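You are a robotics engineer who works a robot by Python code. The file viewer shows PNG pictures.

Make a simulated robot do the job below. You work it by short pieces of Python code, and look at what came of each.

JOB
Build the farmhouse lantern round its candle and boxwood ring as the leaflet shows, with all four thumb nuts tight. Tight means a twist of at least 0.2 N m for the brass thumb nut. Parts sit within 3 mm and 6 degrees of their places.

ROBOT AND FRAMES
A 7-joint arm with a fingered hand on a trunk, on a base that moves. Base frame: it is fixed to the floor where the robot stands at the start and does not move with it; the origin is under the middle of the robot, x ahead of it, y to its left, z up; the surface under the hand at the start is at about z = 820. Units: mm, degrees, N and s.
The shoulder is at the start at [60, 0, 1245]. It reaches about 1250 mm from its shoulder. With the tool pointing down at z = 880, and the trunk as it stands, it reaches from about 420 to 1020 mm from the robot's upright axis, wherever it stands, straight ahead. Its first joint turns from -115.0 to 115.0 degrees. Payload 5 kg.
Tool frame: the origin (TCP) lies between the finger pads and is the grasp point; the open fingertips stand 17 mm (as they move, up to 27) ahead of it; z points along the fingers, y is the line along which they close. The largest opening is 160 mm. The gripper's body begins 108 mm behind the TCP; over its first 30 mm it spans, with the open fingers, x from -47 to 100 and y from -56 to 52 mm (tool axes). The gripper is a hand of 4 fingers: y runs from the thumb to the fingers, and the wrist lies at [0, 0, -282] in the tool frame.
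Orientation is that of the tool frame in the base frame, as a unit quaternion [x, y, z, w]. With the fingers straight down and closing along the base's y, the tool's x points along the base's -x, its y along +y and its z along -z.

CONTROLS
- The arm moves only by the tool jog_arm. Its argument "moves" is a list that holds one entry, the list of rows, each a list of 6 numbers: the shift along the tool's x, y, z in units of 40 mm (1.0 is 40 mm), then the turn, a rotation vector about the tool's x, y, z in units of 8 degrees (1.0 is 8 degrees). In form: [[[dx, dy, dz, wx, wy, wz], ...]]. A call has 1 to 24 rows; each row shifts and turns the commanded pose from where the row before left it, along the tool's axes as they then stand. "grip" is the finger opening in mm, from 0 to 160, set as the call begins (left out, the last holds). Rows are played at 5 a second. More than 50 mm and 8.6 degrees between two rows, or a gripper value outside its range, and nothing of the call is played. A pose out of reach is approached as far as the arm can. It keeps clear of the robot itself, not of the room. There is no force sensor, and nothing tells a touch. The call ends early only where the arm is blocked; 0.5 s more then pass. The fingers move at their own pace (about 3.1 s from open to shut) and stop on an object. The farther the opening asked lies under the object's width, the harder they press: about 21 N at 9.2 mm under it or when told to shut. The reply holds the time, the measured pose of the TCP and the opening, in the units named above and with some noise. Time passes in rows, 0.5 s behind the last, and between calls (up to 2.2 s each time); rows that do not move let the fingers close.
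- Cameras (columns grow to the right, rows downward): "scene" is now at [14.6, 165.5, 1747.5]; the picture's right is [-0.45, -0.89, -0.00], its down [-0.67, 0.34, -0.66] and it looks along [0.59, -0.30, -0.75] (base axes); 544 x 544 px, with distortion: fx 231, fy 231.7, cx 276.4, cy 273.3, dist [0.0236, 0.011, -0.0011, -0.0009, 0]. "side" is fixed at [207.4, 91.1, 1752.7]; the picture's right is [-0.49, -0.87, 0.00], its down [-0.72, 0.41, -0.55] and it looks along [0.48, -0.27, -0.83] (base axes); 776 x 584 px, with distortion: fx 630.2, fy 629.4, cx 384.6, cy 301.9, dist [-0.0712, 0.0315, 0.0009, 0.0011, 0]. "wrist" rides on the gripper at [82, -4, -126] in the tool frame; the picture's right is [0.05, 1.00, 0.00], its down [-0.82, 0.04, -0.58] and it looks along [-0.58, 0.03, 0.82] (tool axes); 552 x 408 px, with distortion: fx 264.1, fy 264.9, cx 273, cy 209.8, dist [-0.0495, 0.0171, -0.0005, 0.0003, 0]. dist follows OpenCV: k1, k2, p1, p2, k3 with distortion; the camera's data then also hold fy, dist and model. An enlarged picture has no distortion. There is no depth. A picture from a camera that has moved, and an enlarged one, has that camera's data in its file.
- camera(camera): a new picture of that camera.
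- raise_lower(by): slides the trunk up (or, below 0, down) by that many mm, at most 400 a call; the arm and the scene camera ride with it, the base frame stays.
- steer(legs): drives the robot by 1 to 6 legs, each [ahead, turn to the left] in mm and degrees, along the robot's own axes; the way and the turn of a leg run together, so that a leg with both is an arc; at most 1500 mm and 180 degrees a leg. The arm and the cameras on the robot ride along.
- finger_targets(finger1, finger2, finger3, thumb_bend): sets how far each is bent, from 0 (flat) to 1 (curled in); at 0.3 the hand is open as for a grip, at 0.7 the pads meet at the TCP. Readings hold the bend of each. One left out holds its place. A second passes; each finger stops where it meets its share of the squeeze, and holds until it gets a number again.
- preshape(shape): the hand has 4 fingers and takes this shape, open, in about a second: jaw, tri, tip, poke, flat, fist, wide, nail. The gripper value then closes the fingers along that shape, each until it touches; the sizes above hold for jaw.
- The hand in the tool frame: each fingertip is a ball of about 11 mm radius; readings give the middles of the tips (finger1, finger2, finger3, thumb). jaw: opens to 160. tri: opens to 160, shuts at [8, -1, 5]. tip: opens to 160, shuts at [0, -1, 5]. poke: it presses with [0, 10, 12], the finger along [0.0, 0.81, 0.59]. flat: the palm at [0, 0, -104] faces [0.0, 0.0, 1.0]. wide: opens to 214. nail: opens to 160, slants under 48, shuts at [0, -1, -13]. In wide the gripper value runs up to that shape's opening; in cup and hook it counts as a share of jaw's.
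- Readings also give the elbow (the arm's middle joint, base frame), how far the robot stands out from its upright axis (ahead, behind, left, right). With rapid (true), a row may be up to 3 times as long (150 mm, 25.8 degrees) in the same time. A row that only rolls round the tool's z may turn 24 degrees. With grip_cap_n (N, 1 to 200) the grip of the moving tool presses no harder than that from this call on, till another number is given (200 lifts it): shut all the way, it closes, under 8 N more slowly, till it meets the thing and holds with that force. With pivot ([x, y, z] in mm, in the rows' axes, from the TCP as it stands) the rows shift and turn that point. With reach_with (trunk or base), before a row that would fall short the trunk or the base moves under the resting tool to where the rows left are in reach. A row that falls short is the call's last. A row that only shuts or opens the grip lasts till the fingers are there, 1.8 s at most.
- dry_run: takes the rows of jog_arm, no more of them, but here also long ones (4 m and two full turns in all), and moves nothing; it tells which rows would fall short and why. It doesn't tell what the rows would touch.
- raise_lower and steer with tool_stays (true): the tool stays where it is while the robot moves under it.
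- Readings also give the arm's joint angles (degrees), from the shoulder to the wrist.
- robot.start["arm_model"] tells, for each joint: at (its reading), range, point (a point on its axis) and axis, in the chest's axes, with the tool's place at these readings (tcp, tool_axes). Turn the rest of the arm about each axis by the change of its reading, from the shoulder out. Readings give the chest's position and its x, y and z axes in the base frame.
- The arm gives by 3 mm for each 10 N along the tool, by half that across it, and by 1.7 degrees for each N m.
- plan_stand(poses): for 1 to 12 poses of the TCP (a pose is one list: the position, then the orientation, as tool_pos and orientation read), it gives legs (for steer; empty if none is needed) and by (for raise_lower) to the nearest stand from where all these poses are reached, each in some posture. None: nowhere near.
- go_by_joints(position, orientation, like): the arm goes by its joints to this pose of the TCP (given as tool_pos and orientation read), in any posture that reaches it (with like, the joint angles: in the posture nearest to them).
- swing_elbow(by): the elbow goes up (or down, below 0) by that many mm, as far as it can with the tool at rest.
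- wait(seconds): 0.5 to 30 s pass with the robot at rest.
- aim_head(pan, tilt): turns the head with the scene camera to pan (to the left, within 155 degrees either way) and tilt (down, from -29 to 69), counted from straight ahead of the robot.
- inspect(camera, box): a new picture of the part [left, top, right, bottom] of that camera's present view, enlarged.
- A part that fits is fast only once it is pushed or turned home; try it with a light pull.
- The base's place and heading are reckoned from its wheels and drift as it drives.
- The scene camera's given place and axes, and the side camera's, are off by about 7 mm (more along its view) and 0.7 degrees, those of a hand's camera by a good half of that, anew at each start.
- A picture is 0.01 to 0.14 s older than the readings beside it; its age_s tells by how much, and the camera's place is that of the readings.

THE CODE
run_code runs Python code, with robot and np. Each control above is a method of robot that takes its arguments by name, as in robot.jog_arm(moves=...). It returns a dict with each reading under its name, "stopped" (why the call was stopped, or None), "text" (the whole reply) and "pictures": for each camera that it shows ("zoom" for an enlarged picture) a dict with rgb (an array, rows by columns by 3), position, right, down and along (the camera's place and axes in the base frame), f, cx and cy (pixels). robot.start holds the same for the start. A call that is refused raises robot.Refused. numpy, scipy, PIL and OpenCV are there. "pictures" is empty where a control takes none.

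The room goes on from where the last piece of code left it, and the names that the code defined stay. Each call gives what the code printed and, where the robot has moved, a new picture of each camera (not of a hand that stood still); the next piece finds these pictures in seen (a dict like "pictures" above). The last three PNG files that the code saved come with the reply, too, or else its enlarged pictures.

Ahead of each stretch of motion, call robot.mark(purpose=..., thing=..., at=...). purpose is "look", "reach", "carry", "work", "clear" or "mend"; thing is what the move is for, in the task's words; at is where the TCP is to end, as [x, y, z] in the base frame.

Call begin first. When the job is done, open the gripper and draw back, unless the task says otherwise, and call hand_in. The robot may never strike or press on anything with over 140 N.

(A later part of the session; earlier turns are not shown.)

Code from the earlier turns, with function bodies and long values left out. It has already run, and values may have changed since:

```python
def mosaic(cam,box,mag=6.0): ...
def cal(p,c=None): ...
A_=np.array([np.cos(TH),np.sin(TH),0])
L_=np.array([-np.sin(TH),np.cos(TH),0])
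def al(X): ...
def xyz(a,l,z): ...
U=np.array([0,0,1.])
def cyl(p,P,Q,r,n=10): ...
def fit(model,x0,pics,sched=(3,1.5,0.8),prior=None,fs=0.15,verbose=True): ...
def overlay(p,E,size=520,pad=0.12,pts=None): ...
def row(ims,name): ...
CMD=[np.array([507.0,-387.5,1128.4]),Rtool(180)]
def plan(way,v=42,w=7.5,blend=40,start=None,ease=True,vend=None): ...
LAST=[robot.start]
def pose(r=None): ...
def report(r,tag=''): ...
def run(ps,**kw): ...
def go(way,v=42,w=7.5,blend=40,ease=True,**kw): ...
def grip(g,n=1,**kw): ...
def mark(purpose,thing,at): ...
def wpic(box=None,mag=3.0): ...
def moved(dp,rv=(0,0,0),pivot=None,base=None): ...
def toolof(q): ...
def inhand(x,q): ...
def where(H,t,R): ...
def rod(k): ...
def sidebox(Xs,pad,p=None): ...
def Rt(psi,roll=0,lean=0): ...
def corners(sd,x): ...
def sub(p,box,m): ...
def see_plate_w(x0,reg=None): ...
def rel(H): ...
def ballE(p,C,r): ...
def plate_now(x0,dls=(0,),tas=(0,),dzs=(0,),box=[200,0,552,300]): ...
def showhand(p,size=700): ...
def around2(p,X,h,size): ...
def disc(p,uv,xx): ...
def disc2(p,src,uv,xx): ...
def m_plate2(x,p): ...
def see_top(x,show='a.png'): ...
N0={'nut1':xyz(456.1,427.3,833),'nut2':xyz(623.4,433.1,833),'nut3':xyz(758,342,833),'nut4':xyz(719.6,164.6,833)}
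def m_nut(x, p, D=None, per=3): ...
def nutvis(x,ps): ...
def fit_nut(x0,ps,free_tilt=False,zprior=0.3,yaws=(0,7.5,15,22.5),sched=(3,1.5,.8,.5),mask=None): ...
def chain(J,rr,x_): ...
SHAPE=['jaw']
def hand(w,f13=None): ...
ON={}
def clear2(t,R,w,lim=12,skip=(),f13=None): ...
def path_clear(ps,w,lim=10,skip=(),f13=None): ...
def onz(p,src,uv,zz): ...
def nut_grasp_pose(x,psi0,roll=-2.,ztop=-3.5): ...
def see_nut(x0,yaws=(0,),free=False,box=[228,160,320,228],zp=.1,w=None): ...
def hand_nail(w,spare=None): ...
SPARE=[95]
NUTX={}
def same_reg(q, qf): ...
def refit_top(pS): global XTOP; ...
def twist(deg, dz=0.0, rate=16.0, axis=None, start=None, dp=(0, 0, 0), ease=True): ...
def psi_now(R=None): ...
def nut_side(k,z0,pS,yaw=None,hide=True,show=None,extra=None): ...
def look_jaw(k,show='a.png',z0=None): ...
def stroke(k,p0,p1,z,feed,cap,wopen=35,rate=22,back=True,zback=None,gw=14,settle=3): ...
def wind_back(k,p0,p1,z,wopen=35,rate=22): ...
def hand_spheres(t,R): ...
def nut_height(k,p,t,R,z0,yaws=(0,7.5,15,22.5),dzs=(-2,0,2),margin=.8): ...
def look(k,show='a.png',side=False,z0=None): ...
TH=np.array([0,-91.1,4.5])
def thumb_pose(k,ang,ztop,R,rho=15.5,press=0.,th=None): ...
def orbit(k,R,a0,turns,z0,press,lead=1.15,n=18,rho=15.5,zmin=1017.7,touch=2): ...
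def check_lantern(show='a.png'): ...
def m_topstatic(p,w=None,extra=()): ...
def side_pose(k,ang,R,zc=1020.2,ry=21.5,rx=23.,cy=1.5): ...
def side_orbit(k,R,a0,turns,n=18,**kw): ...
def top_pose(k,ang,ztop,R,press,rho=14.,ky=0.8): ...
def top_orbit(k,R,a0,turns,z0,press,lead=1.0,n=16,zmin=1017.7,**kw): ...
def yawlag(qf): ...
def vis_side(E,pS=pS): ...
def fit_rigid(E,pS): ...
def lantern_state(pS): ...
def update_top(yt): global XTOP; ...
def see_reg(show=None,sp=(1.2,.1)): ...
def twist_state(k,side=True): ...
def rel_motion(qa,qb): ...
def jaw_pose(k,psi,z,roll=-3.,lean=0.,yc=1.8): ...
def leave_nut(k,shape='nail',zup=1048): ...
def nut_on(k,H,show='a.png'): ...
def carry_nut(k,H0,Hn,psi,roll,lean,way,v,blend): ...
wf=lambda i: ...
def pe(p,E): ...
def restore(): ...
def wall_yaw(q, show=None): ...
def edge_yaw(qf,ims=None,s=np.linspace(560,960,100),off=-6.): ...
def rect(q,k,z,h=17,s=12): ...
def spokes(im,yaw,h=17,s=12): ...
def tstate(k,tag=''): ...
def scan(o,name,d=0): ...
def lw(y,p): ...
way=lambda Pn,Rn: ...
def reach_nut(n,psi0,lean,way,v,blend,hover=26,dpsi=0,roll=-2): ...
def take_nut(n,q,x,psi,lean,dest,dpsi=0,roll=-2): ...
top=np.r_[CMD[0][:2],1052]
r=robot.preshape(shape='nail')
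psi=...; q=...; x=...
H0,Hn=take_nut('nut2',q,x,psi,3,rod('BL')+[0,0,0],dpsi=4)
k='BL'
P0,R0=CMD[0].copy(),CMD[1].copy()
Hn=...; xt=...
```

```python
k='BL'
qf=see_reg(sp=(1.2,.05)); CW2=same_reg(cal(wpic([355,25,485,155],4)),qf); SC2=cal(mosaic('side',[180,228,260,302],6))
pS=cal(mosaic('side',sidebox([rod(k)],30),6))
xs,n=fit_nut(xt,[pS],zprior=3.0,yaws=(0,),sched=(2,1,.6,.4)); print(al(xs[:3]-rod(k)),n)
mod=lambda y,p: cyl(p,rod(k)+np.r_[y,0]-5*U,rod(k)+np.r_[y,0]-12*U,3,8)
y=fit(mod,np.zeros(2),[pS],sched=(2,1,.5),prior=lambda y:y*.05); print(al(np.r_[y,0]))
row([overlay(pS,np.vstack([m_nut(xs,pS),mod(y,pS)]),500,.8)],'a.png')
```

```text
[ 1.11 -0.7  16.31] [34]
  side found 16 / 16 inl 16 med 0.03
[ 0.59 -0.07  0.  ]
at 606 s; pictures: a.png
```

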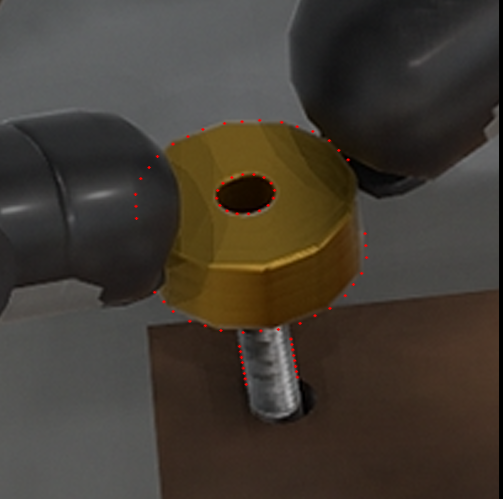

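```python
k='BL'
c=-0.2*A_+0.4*L_
p1=moved(c-1.5*U); p2=moved(c-7.5*U)
r=run(plan([p1,p2],v=[1.8,2.0],blend=0.3)); print(r['fingertips'],r['gripper_width'])
xt,Hn2,d,(t,R)=nut_on(k,Hn,show=None)
pS=cal(mosaic('side',sidebox([rod(k)],30),6))
xs,n=fit_nut(xt,[pS],zprior=3.0,yaws=(0,),sched=(2,1,.6,.4)); print(al(xs[:3]-rod(k)),n)
pw=cal(wpic([228,160,320,228],6))
row([overlay(pS,m_nut(xs,pS),500,.8),pw['rgb']],'a.png')
```

```text
t 607.0 al [ 975.25  205.44 1025.4 ] err(al) [-0.75 -0.38 -2.02] rot [-0.46 -0.3  -0.1 ] w 16.0 J [ 19  68  25  42 -22  71 -98] stop None
[[29.7, 95.2, 3.8], [-0.6, 18.1, -11.3], [-29.9, 93.9, 4.7], [-0.1, -22.5, -13.7]] 16.0
  nut [ 976.87  206.78 1028.27] yaw 13.3 tilt [-2.82 -9.58] [17] / 44 in hand [-0.23  2.32 -1.69]
  reg inl 44 / 146 true-cmd [ 0.13  0.23 -0.04] 
  nut bottom - rod tip [-0.46  1.4  -5.22] top 1029.67 axis in tool [4.25 8.35]
[1.42 0.22 7.78] [41]
at 607 s; pictures: scene, wrist, side, a.png
```

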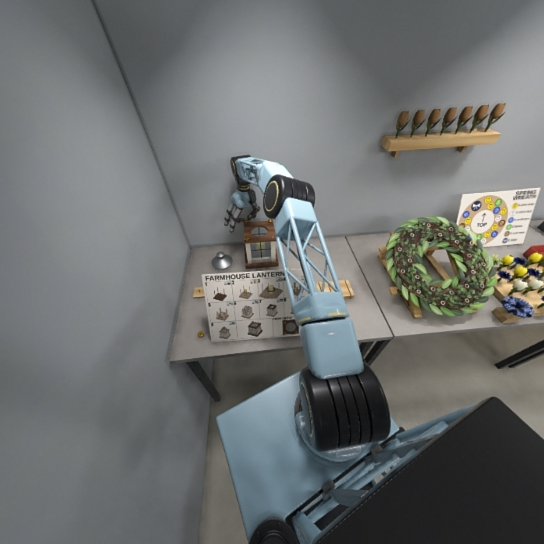

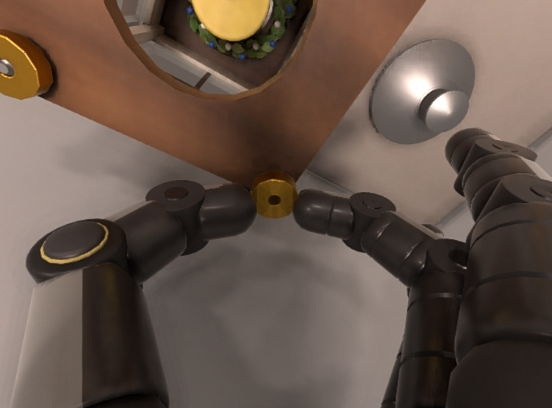

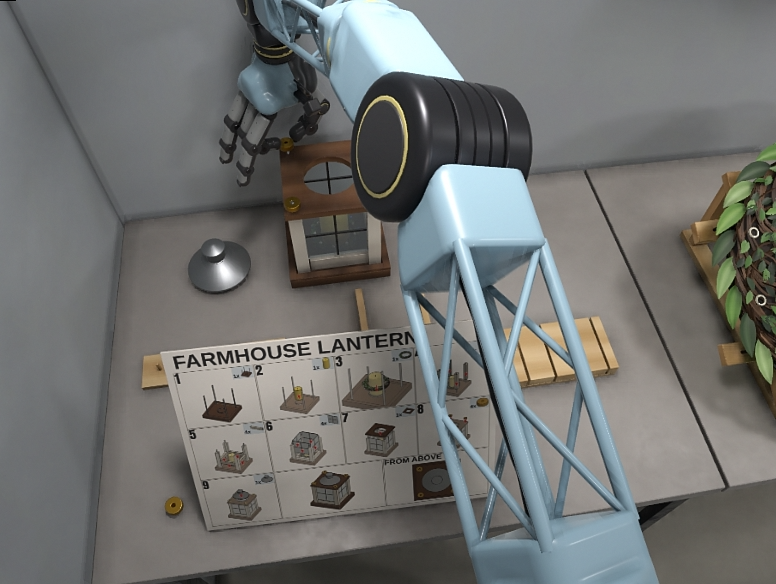

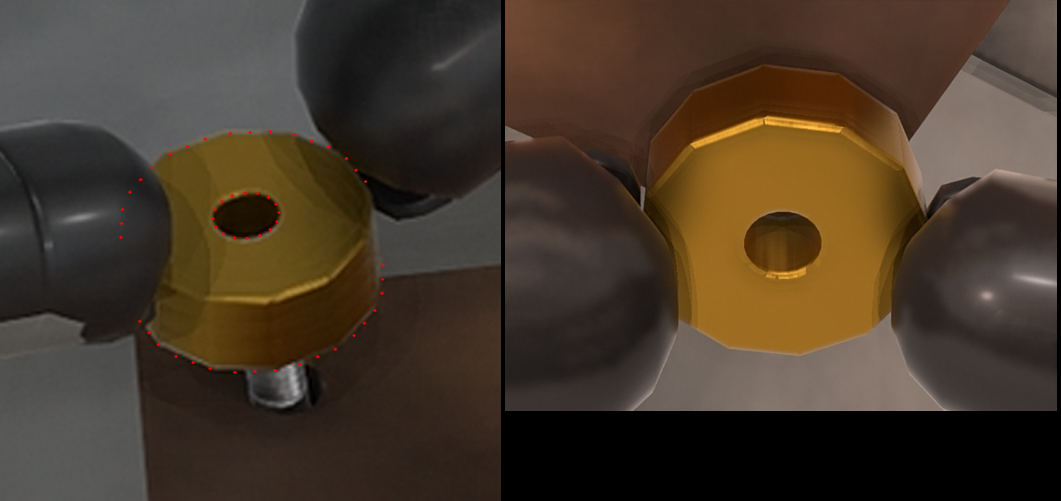

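```python
k='BL'
p2=moved(-6.9*U-0.1*L_)
r=run(plan([p2],v=2.4)); print(r['fingertips'],r['gripper_width'])
ON[k]=1024.8
x,xs,(t,R)=look(k,show=None,side=True)
assert abs(x[2]-1024.7)<.6
ps=twist(20,-0.6,rate=7,axis=rod(k)); print(path_clear(ps,15,12,skip=('rod'+k,'nut'+k)))
mark('work','thumb nut',ps[-1][0])
r=run(ps); print(r['fingertips'])
x,xs,(t,R)=look(k,side=True)
SHAPE[0]='jaw'
for psi in range(165,215,10):
    ps=top_orbit('BL',Rt(psi,-4),0,1,1021,7,zmin=1020.8,rho=13.5,ky=.15); print(psi,path_clear(ps,160,25,skip=('rodBL','nutBL')))
SHAPE[0]='nail'
```

```text
t 608.2 al [ 976.45  206.23 1021.3 ] err(al) [0.45 0.51 0.78] rot [-0.36 -0.26 -0.1 ] w 16.0 J [ 19  68  25  42 -22  71 -98] stop None
[[29.7, 95.2, 3.8], [-0.7, 18.1, -11.9], [-29.9, 93.9, 4.7], [-0.1, -22.5, -13.7]] 16.0
  wrist nut BL top 1024.47 off [0.5  0.06] yaw 12.0 56 / 57 tip pts 16
  true-cmd [0.23 0.25 1.01] rot [-0.42 -0.19 -0.03]
  side nut BL top 1024.84 off [ 0.23 -0.12] yaw 17.8 43 / 55 tip pts 16
{'backwall': 10.3}
 t 609.5 al [ 976.86  206.28 1021.3 ] err(al) [0.86 0.39 1.38] rot [-0.29 -0.29 -0.32] w 16.0 J [ 17  67  21  43 -19  69 -79] stop None
[[29.7, 95.2, 3.8], [-0.7, 18.1, -11.9], [-29.9, 93.9, 4.7], [-0.1, -22.5, -13.7]]
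  wrist nut BL top 1024.71 off [ 0.47 -0.14] yaw 22.0 52 / 54 tip pts 16
  true-cmd [0.4  0.16 1.45] rot [-0.31 -0.21  0.02]
  side nut BL top 1024.89 off [ 0.21 -0.14] yaw 15.8 42 / 56 tip pts 16
165 {'backwall': -1.8, 'lantern': 5.2}
175 {'backwall': 12.0, 'lantern': 5.2}
185 {'lantern': 5.2}
195 {'lantern': 5.2}
205 {'lantern': 5.2}
at 609 s; pictures: scene, wrist, side, a.png
```

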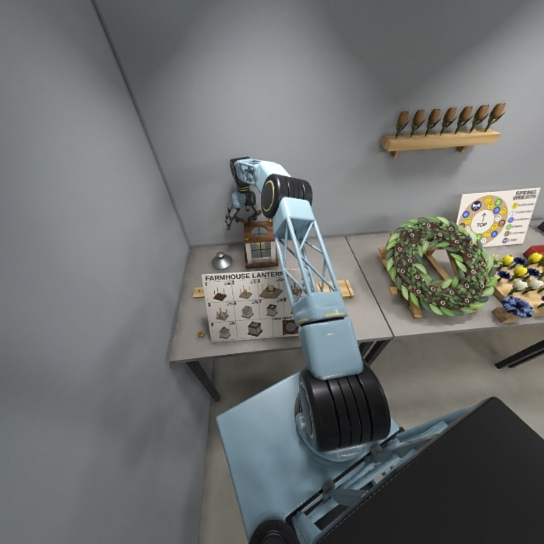

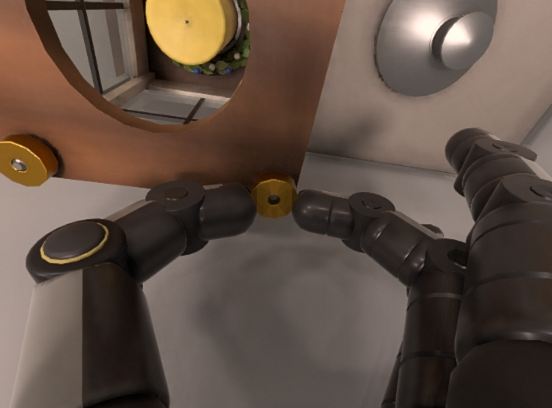

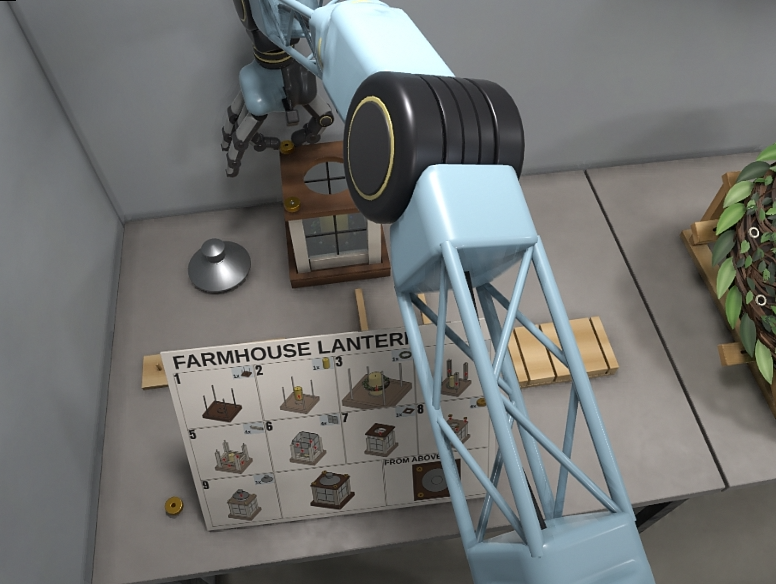

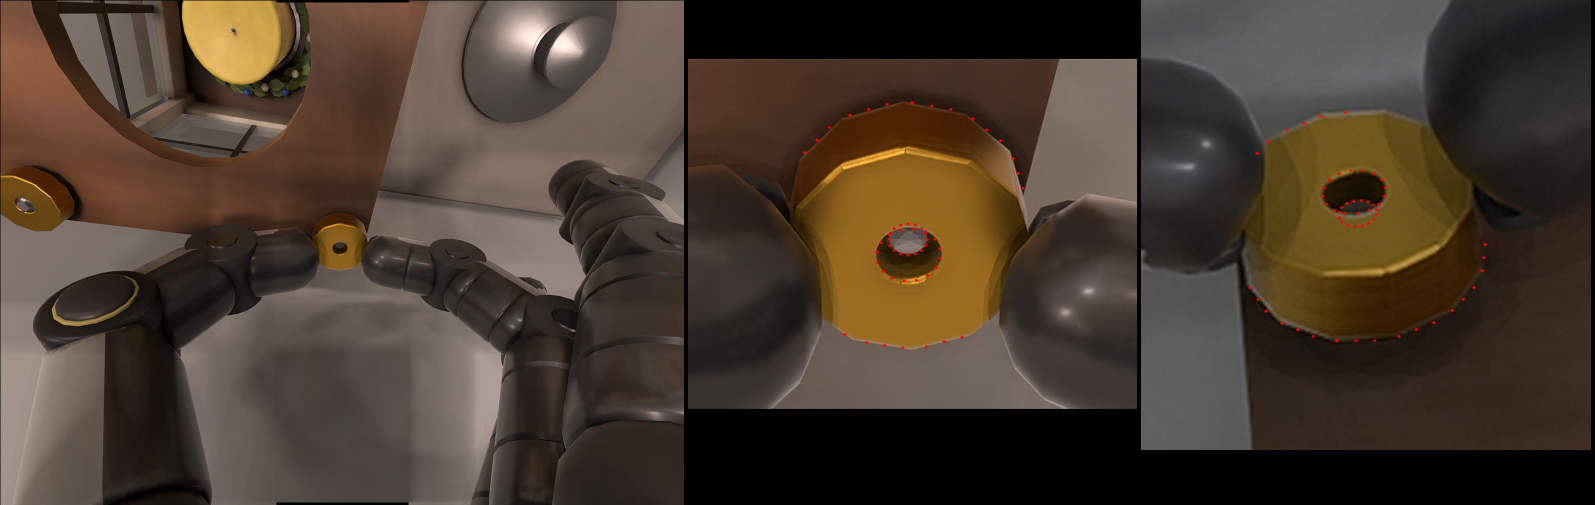

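```python
def to_thumb(k,psi,Rup):
    grip(26,1,grip_cap_n=200); SPARE[0]=125
    Ro=Rt(psi,-4); a0=psi-270; top=np.r_[CMD[0][:2],1048]
    mark('reach','thumb nut',top_pose(k,a0,ON[k],Ro,0)[0])
    ps=plan([(CMD[0]+12*U,CMD[1]),(top,Rup)],v=11,w=6,blend=6); print(path_clear(ps[2:],26,12)); r=run(ps[:-1])
    r=robot.preshape(shape='jaw'); report(r); SHAPE[0]='jaw'
    pa=top_pose(k,a0,ON[k],Ro,-10,rho=13.5); pb=top_pose(k,a0,ON[k],Ro,-2.5,rho=13.5)
    ps=plan([pa,pb],v=[32,5],w=7,blend=5); c=path_clear(ps,160,12,skip=('nut'+k,'rod'+k)); print(len(ps),c); assert min(c.values(),default=99)>4
    r=run(ps); print(r['fingertips']); x,xs,(t,R)=look(k,side=True)
    tp=np.array(r['fingertips'][3])+[0,1.9,0]; e=t+R@tp-(CMD[0]+CMD[1]@TH); print('thumb true-cmd',al(e)); return Ro,a0,e
k='BL'; ON[k]=1024.75
Ro,a0,e=to_thumb(k,182,Rt(172,-3,2))
```

```text
t 611.0 al [ 975.78  207.68 1019.6 ] err(al) [-0.21  1.8  -0.32] rot [-0.2  -0.15 -0.31] w 25.9 J [ 17  67  21  44 -19  68 -78] stop None
   tips [[29.6, 121.2, -11.7], [-0.5, 22.8, -11.9], [-30.1, 118.2, -9.6], [0.2, -25.8, -14.1]] bend [0.04, 0.69, 0.06, 0.54]
{'backwall': 7.8}
 t 612.1 al [ 975.05  205.69 1045.  ] err(al) [-0.95 -0.19  0.45] rot [-0.33 -0.32 -0.08] w 25.9 J [ 18  67  22  41 -19  72 -84] stop None
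 t 613.0 al [ 975.14  205.72 1044.6 ] err(al) [-0.86 -0.16  0.05] rot [-0.33 -0.32 -0.19] w 158.9 J [ 18  67  22  41 -19  72 -84] stop None
6 {'backwall': 10.6}
 t 614.7 al [ 946.29  276.7  1047.6 ] err(al) [-0.06 -0.03 -0.84] rot [-0.22 -0.03 -0.28] w 160.0 J [ 14  67  24  40 -19  76 -91] stop None
[[30.0, 91.4, 6.3], [0.0, 91.1, 5.9], [-30.1, 90.5, 6.0], [0.0, -93.5, 3.9]]
  wrist nut BL top 1024.53 off [ 0.3  -0.05] yaw 16.2 52 / 59 tip pts 16
  true-cmd [-0.34  1.71 -0.73] rot [-0.54  0.01 -0.22]
  side nut BL top 1024.93 off [ 0.18 -0.11] yaw 18.5 50 / 59 tip pts 16
thumb true-cmd [-0.46  0.98  0.63]
at 615 s; pictures: scene, wrist, side, a.png
```

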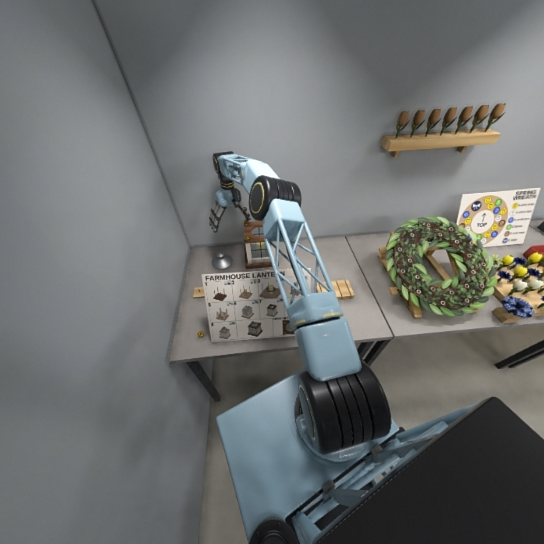

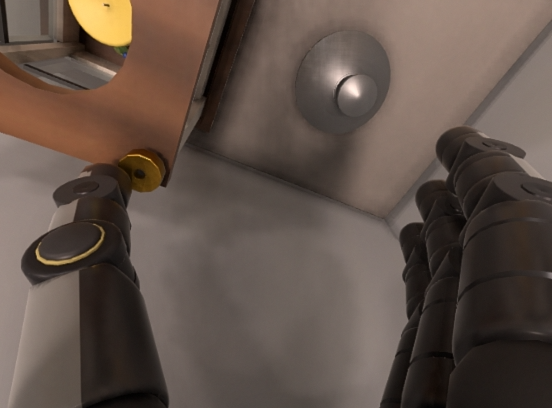

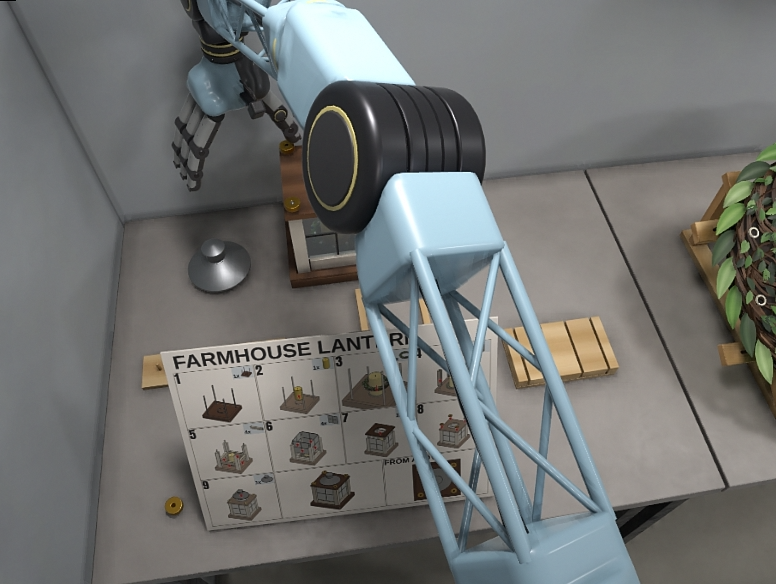

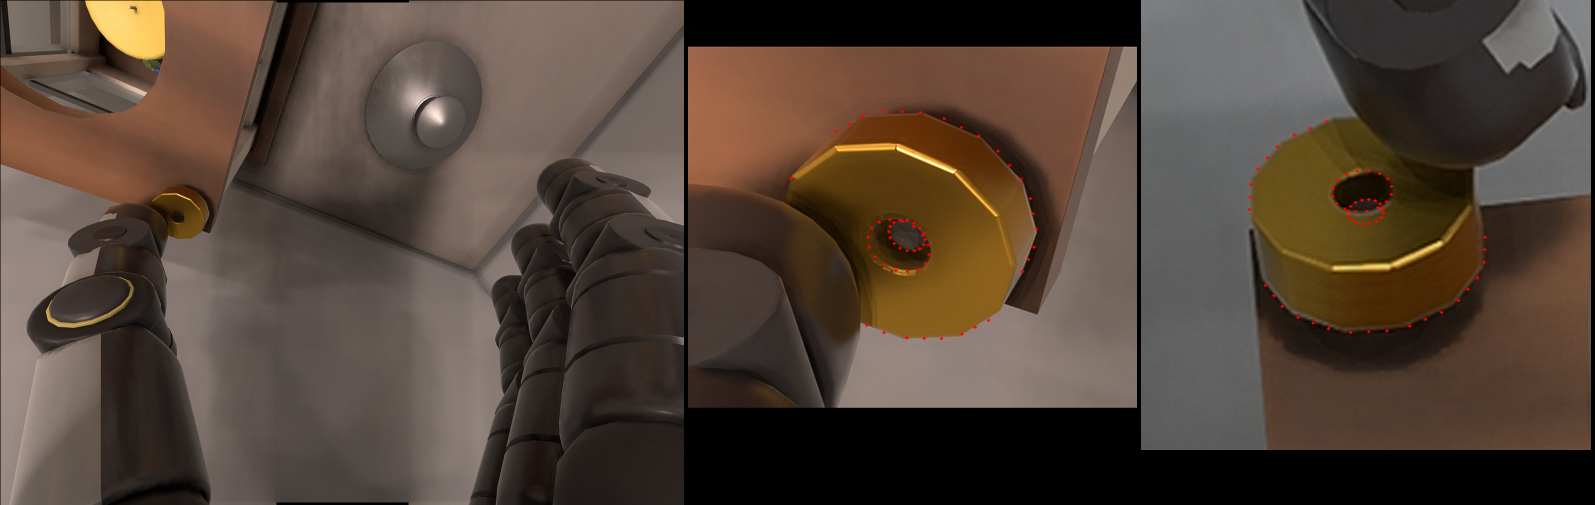

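```python
k='BL'
qf=see_reg(sp=(1.2,.05)); CW3=same_reg(cal(wpic([285,22,400,145],4)),qf)
CMD[0]=CMD[0]+e*[.7,.7,.7]
mark('work','thumb nut',top_pose(k,a0,1020.8,Ro,7,rho=13.8,ky=.15)[0])
ps=[top_pose(k,a0,ON[k],Ro,2.5,rho=13.5,ky=.15),top_pose(k,a0-5,ON[k],Ro,6.0,rho=13.5,ky=.15)]+top_orbit(k,Ro,a0,5,ON[k],6.8,lead=.68,n=14,zmin=1020.8,rho=13.8,ky=.15)
r=run(ps); print(r['fingertips'])
def thumb_look(k,z0):
    x,xs,(t,R)=look(k,side=True,z0=z0); tp=np.array(LAST[0]['fingertips'][3])+[0,1.9,0]
    print('thumb true - rod',al(t+R@tp-np.r_[rod(k)[:2],1020.8]),' cmd',al(CMD[0]+CMD[1]@TH-np.r_[rod(k)[:2],1020.8])); return x,xs
x,xs=thumb_look(k,1021.5)
```

```text
t 630.5 al [ 947.15  279.49 1039.  ] err(al) [1.08 2.09 3.26] rot [-1.26 -0.84  0.17] w 159.9 J [ 13  68  24  40 -20  75 -90] stop None
[[30.0, 91.4, 6.3], [0.0, 91.1, 5.9], [-30.1, 90.5, 6.0], [0.6, -91.7, 4.1]]
  wrist nut BL top 1020.67 off [-0.02 -0.14] yaw 9.4 28 / 34 tip pts 9
  true-cmd [ 1.9  -0.35  0.31] rot [-0.92 -1.84  0.18]
  side nut BL top 1021.04 off [ 0.47 -0.14] yaw 13.3 41 / 44 tip pts 9
thumb true - rod [  6.41 -11.22   7.34]  cmd [  4.99 -11.76   4.1 ]
at 631 s; pictures: scene, wrist, side, a.png
```

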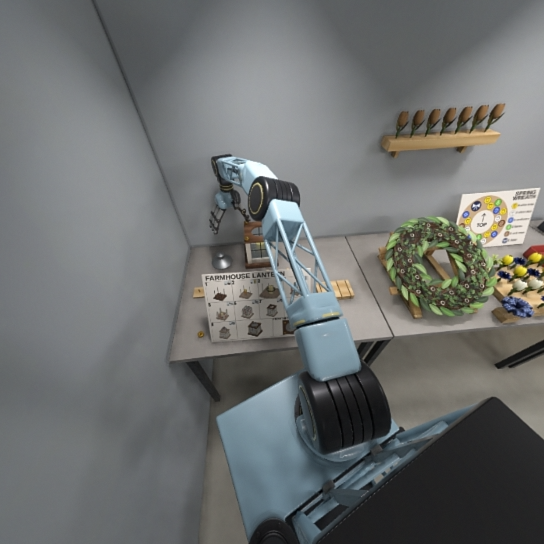

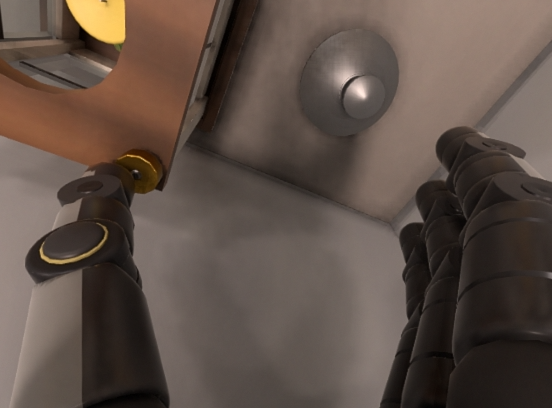

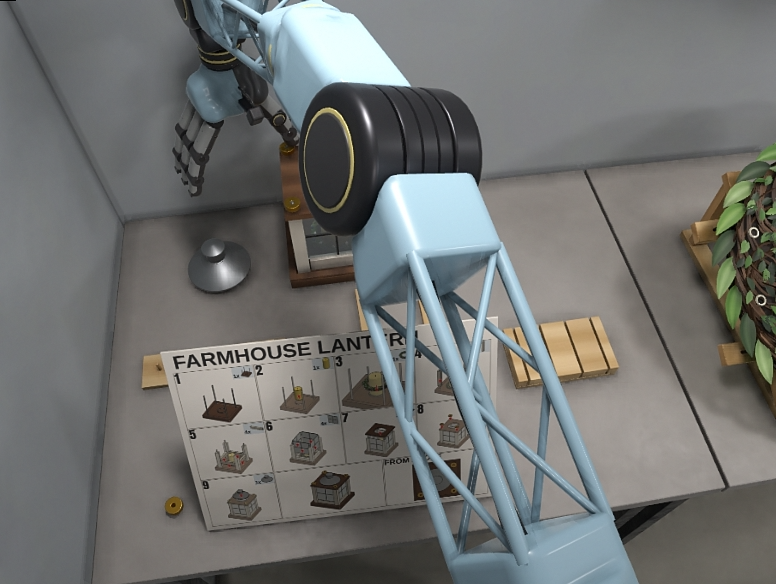

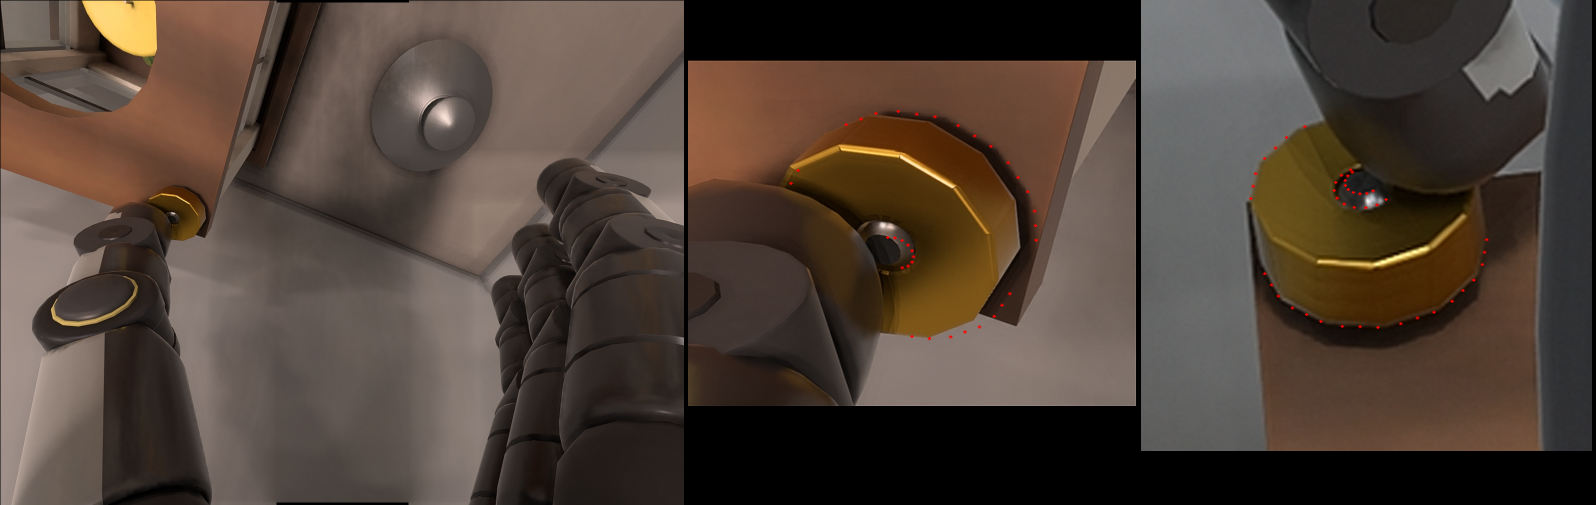

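```python
k='BL'; ON[k]=1020.8
ps=top_orbit(k,Ro,a0,1,1020.8,7.2,n=14,zmin=1020.8,rho=13.3,ky=.15)
r=run(ps+[ps[-1]]); print(r['fingertips'])
x,xs=thumb_look(k,1020.8)
```

```text
t 633.9 al [ 946.6   279.81 1037.6 ] err(al) [0.75 1.9  2.81] rot [-1.41 -0.77  0.06] w 159.1 J [ 13  68  24  40 -20  75 -90] stop None
[[30.0, 91.4, 6.3], [0.0, 91.1, 5.9], [-30.1, 90.5, 6.0], [0.6, -91.7, 4.1]]
  wrist nut BL top 1020.91 off [ 0.08 -0.09] yaw 16.4 27 / 29 tip pts 2
  true-cmd [0.51 2.3  2.84] rot [-1.76 -0.87  0.18]
  side nut BL top 1020.66 off [ 0.5  -0.12] yaw 14.7 29 / 31 tip pts 2
thumb true - rod [ 4.63 -8.17  9.53]  cmd [  4.77 -11.25   3.15]
at 634 s; pictures: scene, wrist, side, a.png
```

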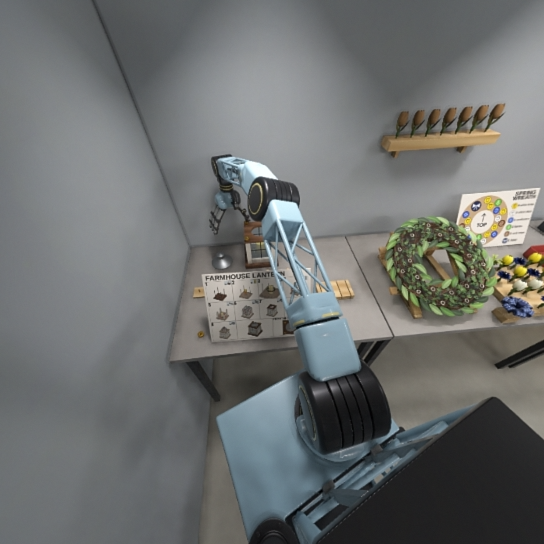

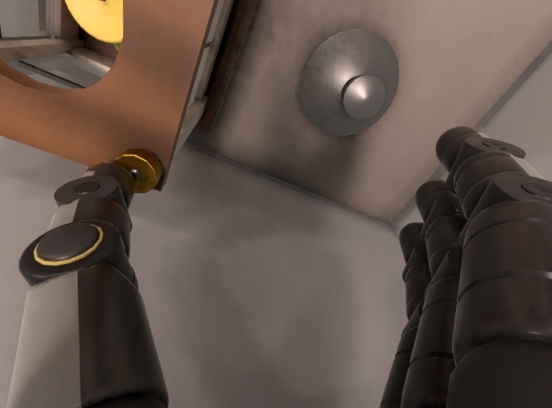

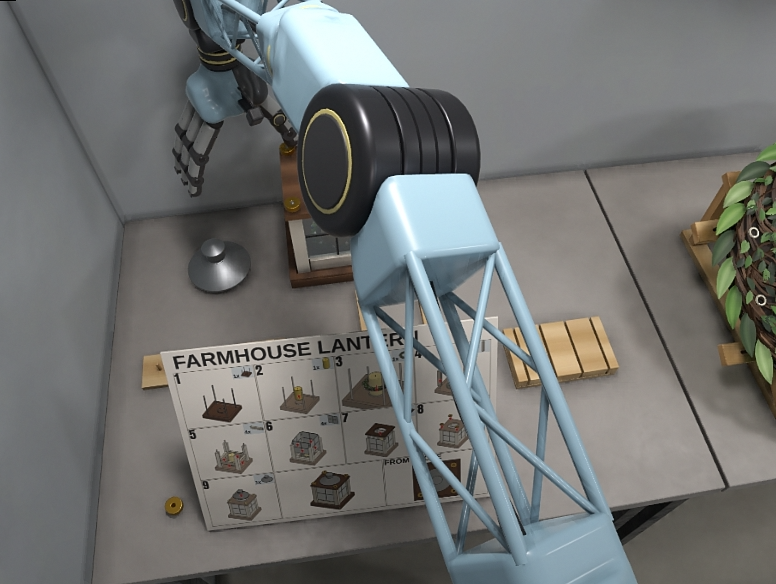

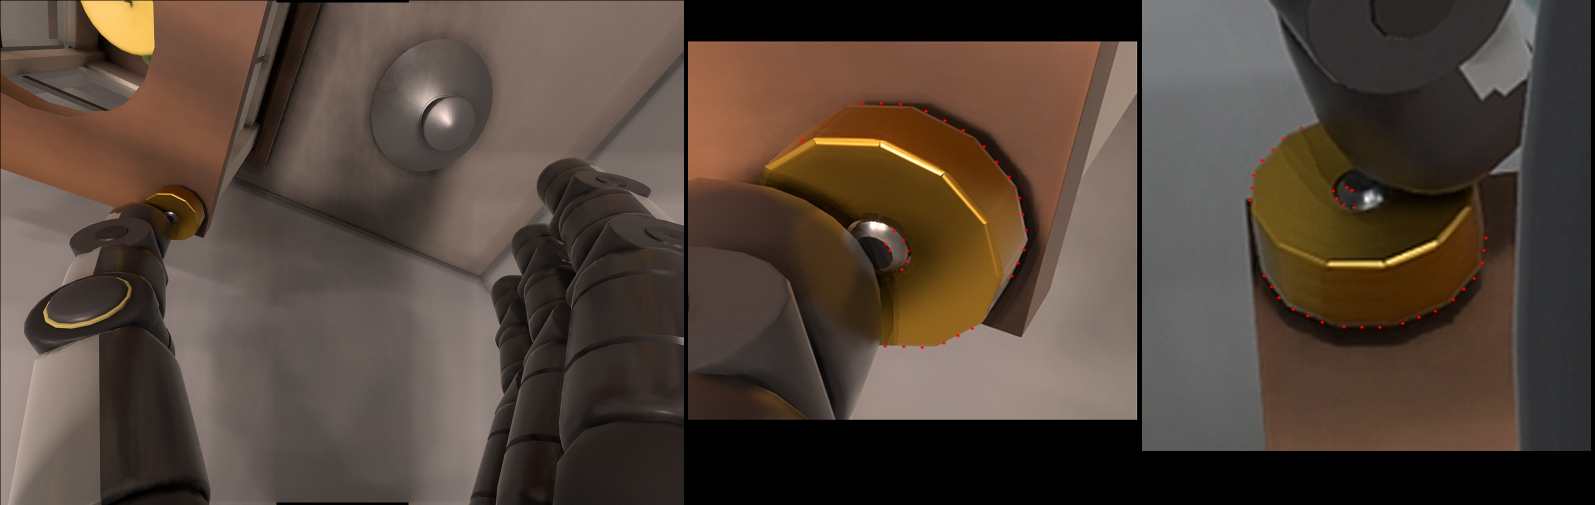

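```python
def to_pinch(k,psi,z,roll,lean,yc,zend=9):
    pg=jaw_pose(k,psi,z,roll,lean,yc); mark('reach','thumb nut',pg[0])
    p0=top_pose(k,a0,1020.8,Ro,-1,rho=14,ky=0); p1=(np.r_[p0[0][:2],1054],Ro)
    run([p0])
    ph=(np.r_[pg[0][:2],1052],pg[1]); pl=(pg[0]+zend*U,pg[1])
    ps=plan([p1,ph,pl],v=[9,11,6],w=5,blend=4); print(len(ps),path_clear(ps,lambda i:max(35,160-10.3*max(0,i-1)),12))
    r=run(ps,grip=35,grip_cap_n=200); print(r['fingertips'])
    x,xs,(t,R)=look(k,side=False); return pg,x,t,R
k='BL'
pg,x,t,R=to_pinch(k,183,1026.2,-4,3.0,3.0)
```

```text
t 634.6 al [ 948.48  275.18 1040.7 ] err(al) [ 1.94 -1.09 -2.29] rot [-0.43 -0.12 -0.28] w 159.8 J [ 14  68  24  40 -19  76 -91] stop None
13 {'rodBL': 7.2, 'nutBL': 4.0, 'backwall': 7.4, 'lantern': 10.1}
 t 637.7 al [ 978.94  203.65 1033.  ] err(al) [ 1.35  1.01 -1.97] rot [-0.38 -0.12 -0.36] w 36.7 J [ 19  68  26  40 -21  73 -96] stop None
[[30.2, 27.3, 6.0], [0.3, 25.5, 5.6], [-29.8, 26.3, 5.7], [-0.2, -30.2, 2.1]]
  wrist nut BL top 1020.8 off [ 0.32 -0.11] yaw 13.8 66 / 68 tip pts 16
  true-cmd [ 0.58  1.03 -1.25] rot [-0.44 -0.17 -0.29]
at 638 s; pictures: scene, wrist, side, a.png
```

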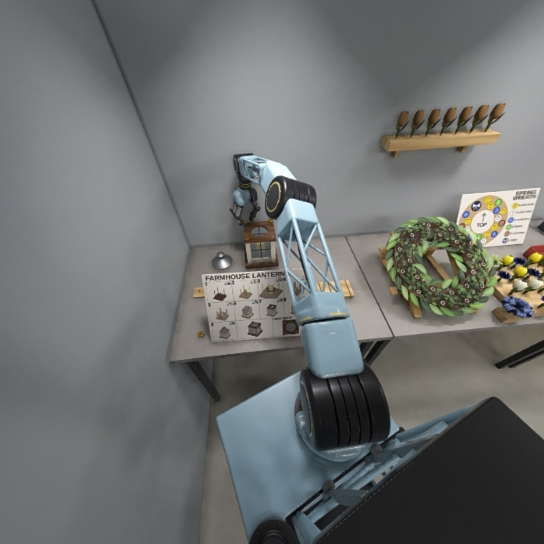

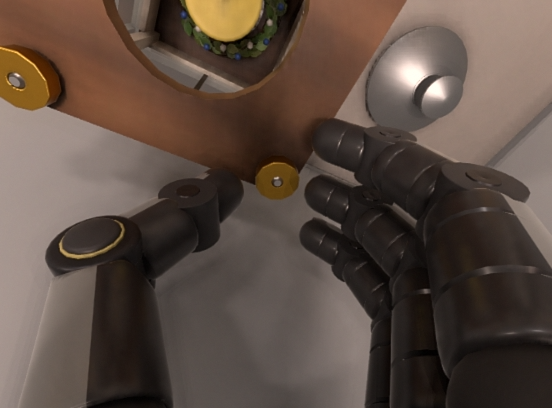

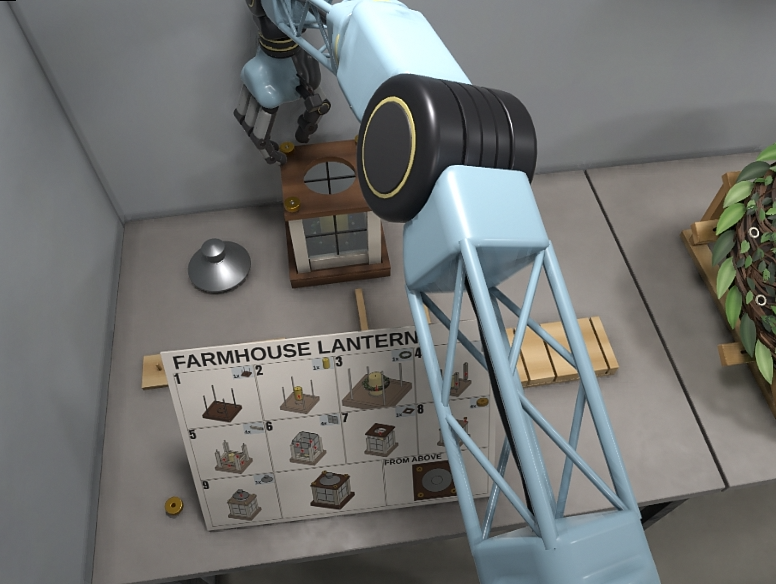

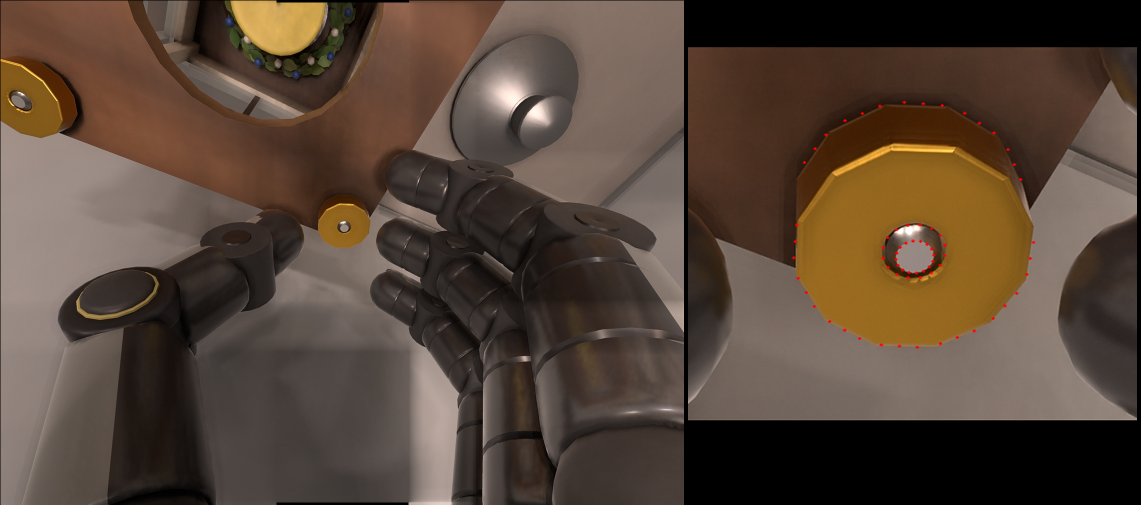

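```python
k='BL'
CMD[0]=CMD[0]+0.25*A_+0.9*L_-0.9*U
ps=plan([pg],v=4,w=2); r=run(ps)
mark('work','thumb nut',pg[0])
r=run([pg]*4,grip=10,grip_cap_n=200); print(r['fingertips'])
def nstate(k):
    s=twist_state(k); qn=same_reg(cal(wpic([230,153,322,221],6)),s[2]); t,R=toolof(s[2]); print('   nut in tool',R.T@(np.r_[s[0][:2],1020.8]-t),'true-cmd',al(t-CMD[0])); return s+(qn,)
def rshow(k,qs,yaw): row([np.clip(spokes(rect(q[3],k,1020.7),yaw)*1.5,0,255).astype(np.uint8) for q in qs]+[qs[-1][3]['rgb']],'a.png')
c0=nstate(k)
ps=twist(24,0,rate=7,axis=rod(k)); r=run(ps); c1=nstate(k)
rshow(k,(c0,c1),c0[0][3])
```

```text
t 639.0 al [ 977.48  201.59 1027.5 ] err(al) [-0.11 -1.05  1.53] rot [-0.66 -0.35 -0.37] w 33.9 J [ 20  68  26  40 -21  72 -96] stop None
 t 640.9 al [ 977.67  201.66 1028.2 ] err(al) [ 0.08 -0.98  2.23] rot [-0.34 -0.23 -0.25] w 13.9 J [ 20  68  26  40 -21  72 -96] stop None
[[30.7, 10.9, 4.2], [0.2, 22.1, 7.1], [-29.9, 11.0, 3.9], [0.4, -17.3, 3.4]]
  psi -177.0 nut yaw 18.7 top 1020.79 flat offset 1.0 | yaw lag cam -0.35 read -0.25 inl 29 / 107 tips [0.2, 22.1, 7.1] [0.4, -17.3, 3.4]
   nut in tool [-0.67  4.2   6.92] true-cmd [ 0.17 -1.57  1.44]
 t 642.5 al [ 975.46  200.71 1028.1 ] err(al) [-0.75 -1.75  2.13] rot [-0.22 -0.38 -0.01] w 14.6 J [ 19  66  22  45 -18  67 -73] stop None
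  psi 159.0 nut yaw 29.0 top 1020.8 flat offset 4.9 | yaw lag cam 0.06 read -0.01 inl 33 / 107 tips [0.2, 22.1, 7.1] [0.4, -17.3, 3.4]
   nut in tool [-0.68  4.34  7.01] true-cmd [-0.41 -1.55  1.48]
at 643 s; pictures: scene, wrist, side, a.png
```

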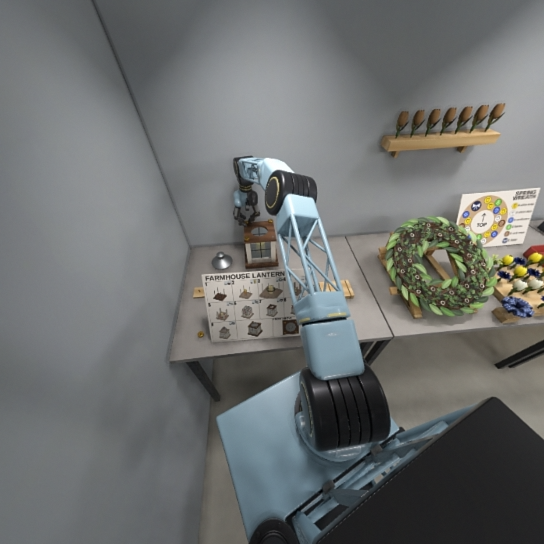

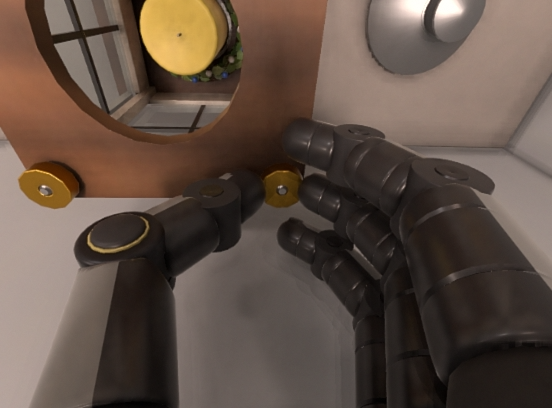

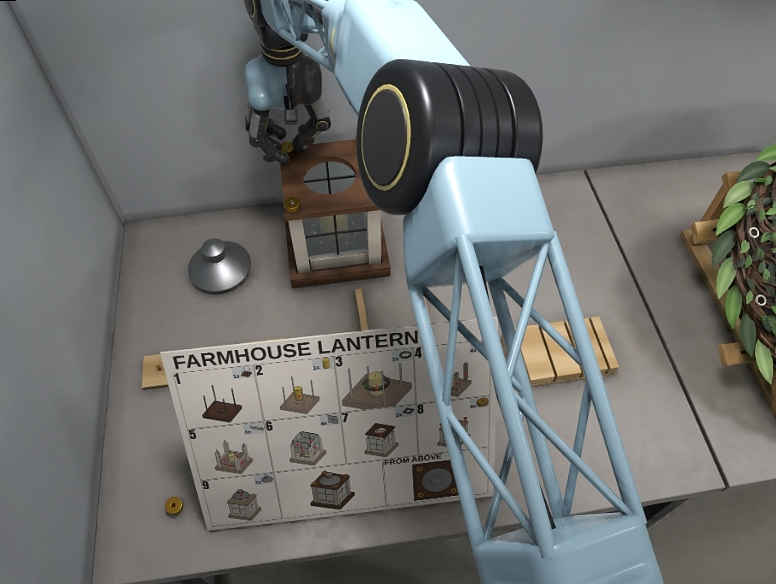

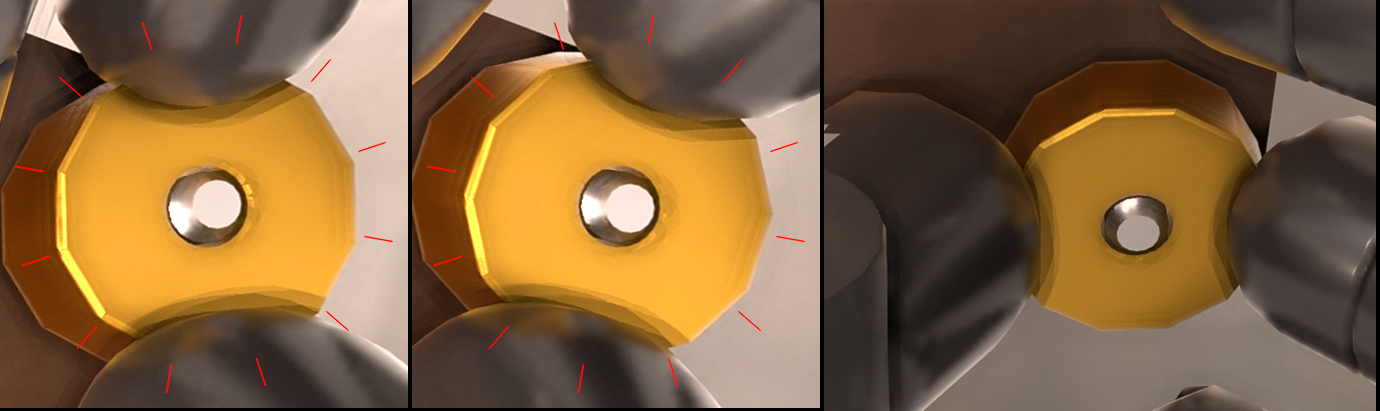

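```python
k='BL'
ps=twist(27,-0.4,rate=7,axis=rod(k)); print(path_clear(ps,20,12,skip=('rodBL','nutBL'),f13=11),clear2(*ps[-1],31,12)); r=run(ps); c2=nstate(k)
rshow(k,(c0,c1,c2),c0[0][3])
```

```text
{'lantern': 1.3, 'backwall': 10.8} {'backwall': 6.7, 'lantern': 1.3, 'rodBL': 9.5, 'nutBL': -0.5}
 t 644.2 al [ 972.54  201.62 1027.2 ] err(al) [-2.18 -1.31  1.63] rot [ 0.08 -0.23  0.05] w 15.3 J [ 16  64  16  48 -14  65 -46] stop None
  psi 132.0 nut yaw 8.5 top 1020.73 flat offset 11.3 | yaw lag cam 0.15 read 0.05 inl 42 / 102 tips [-0.9, 23.0, 7.3] [0.4, -17.3, 3.4]
   nut in tool [-2.59  4.67  7.22] true-cmd [-2.82 -0.59  1.95]
at 644 s; pictures: scene, wrist, side, a.png
```

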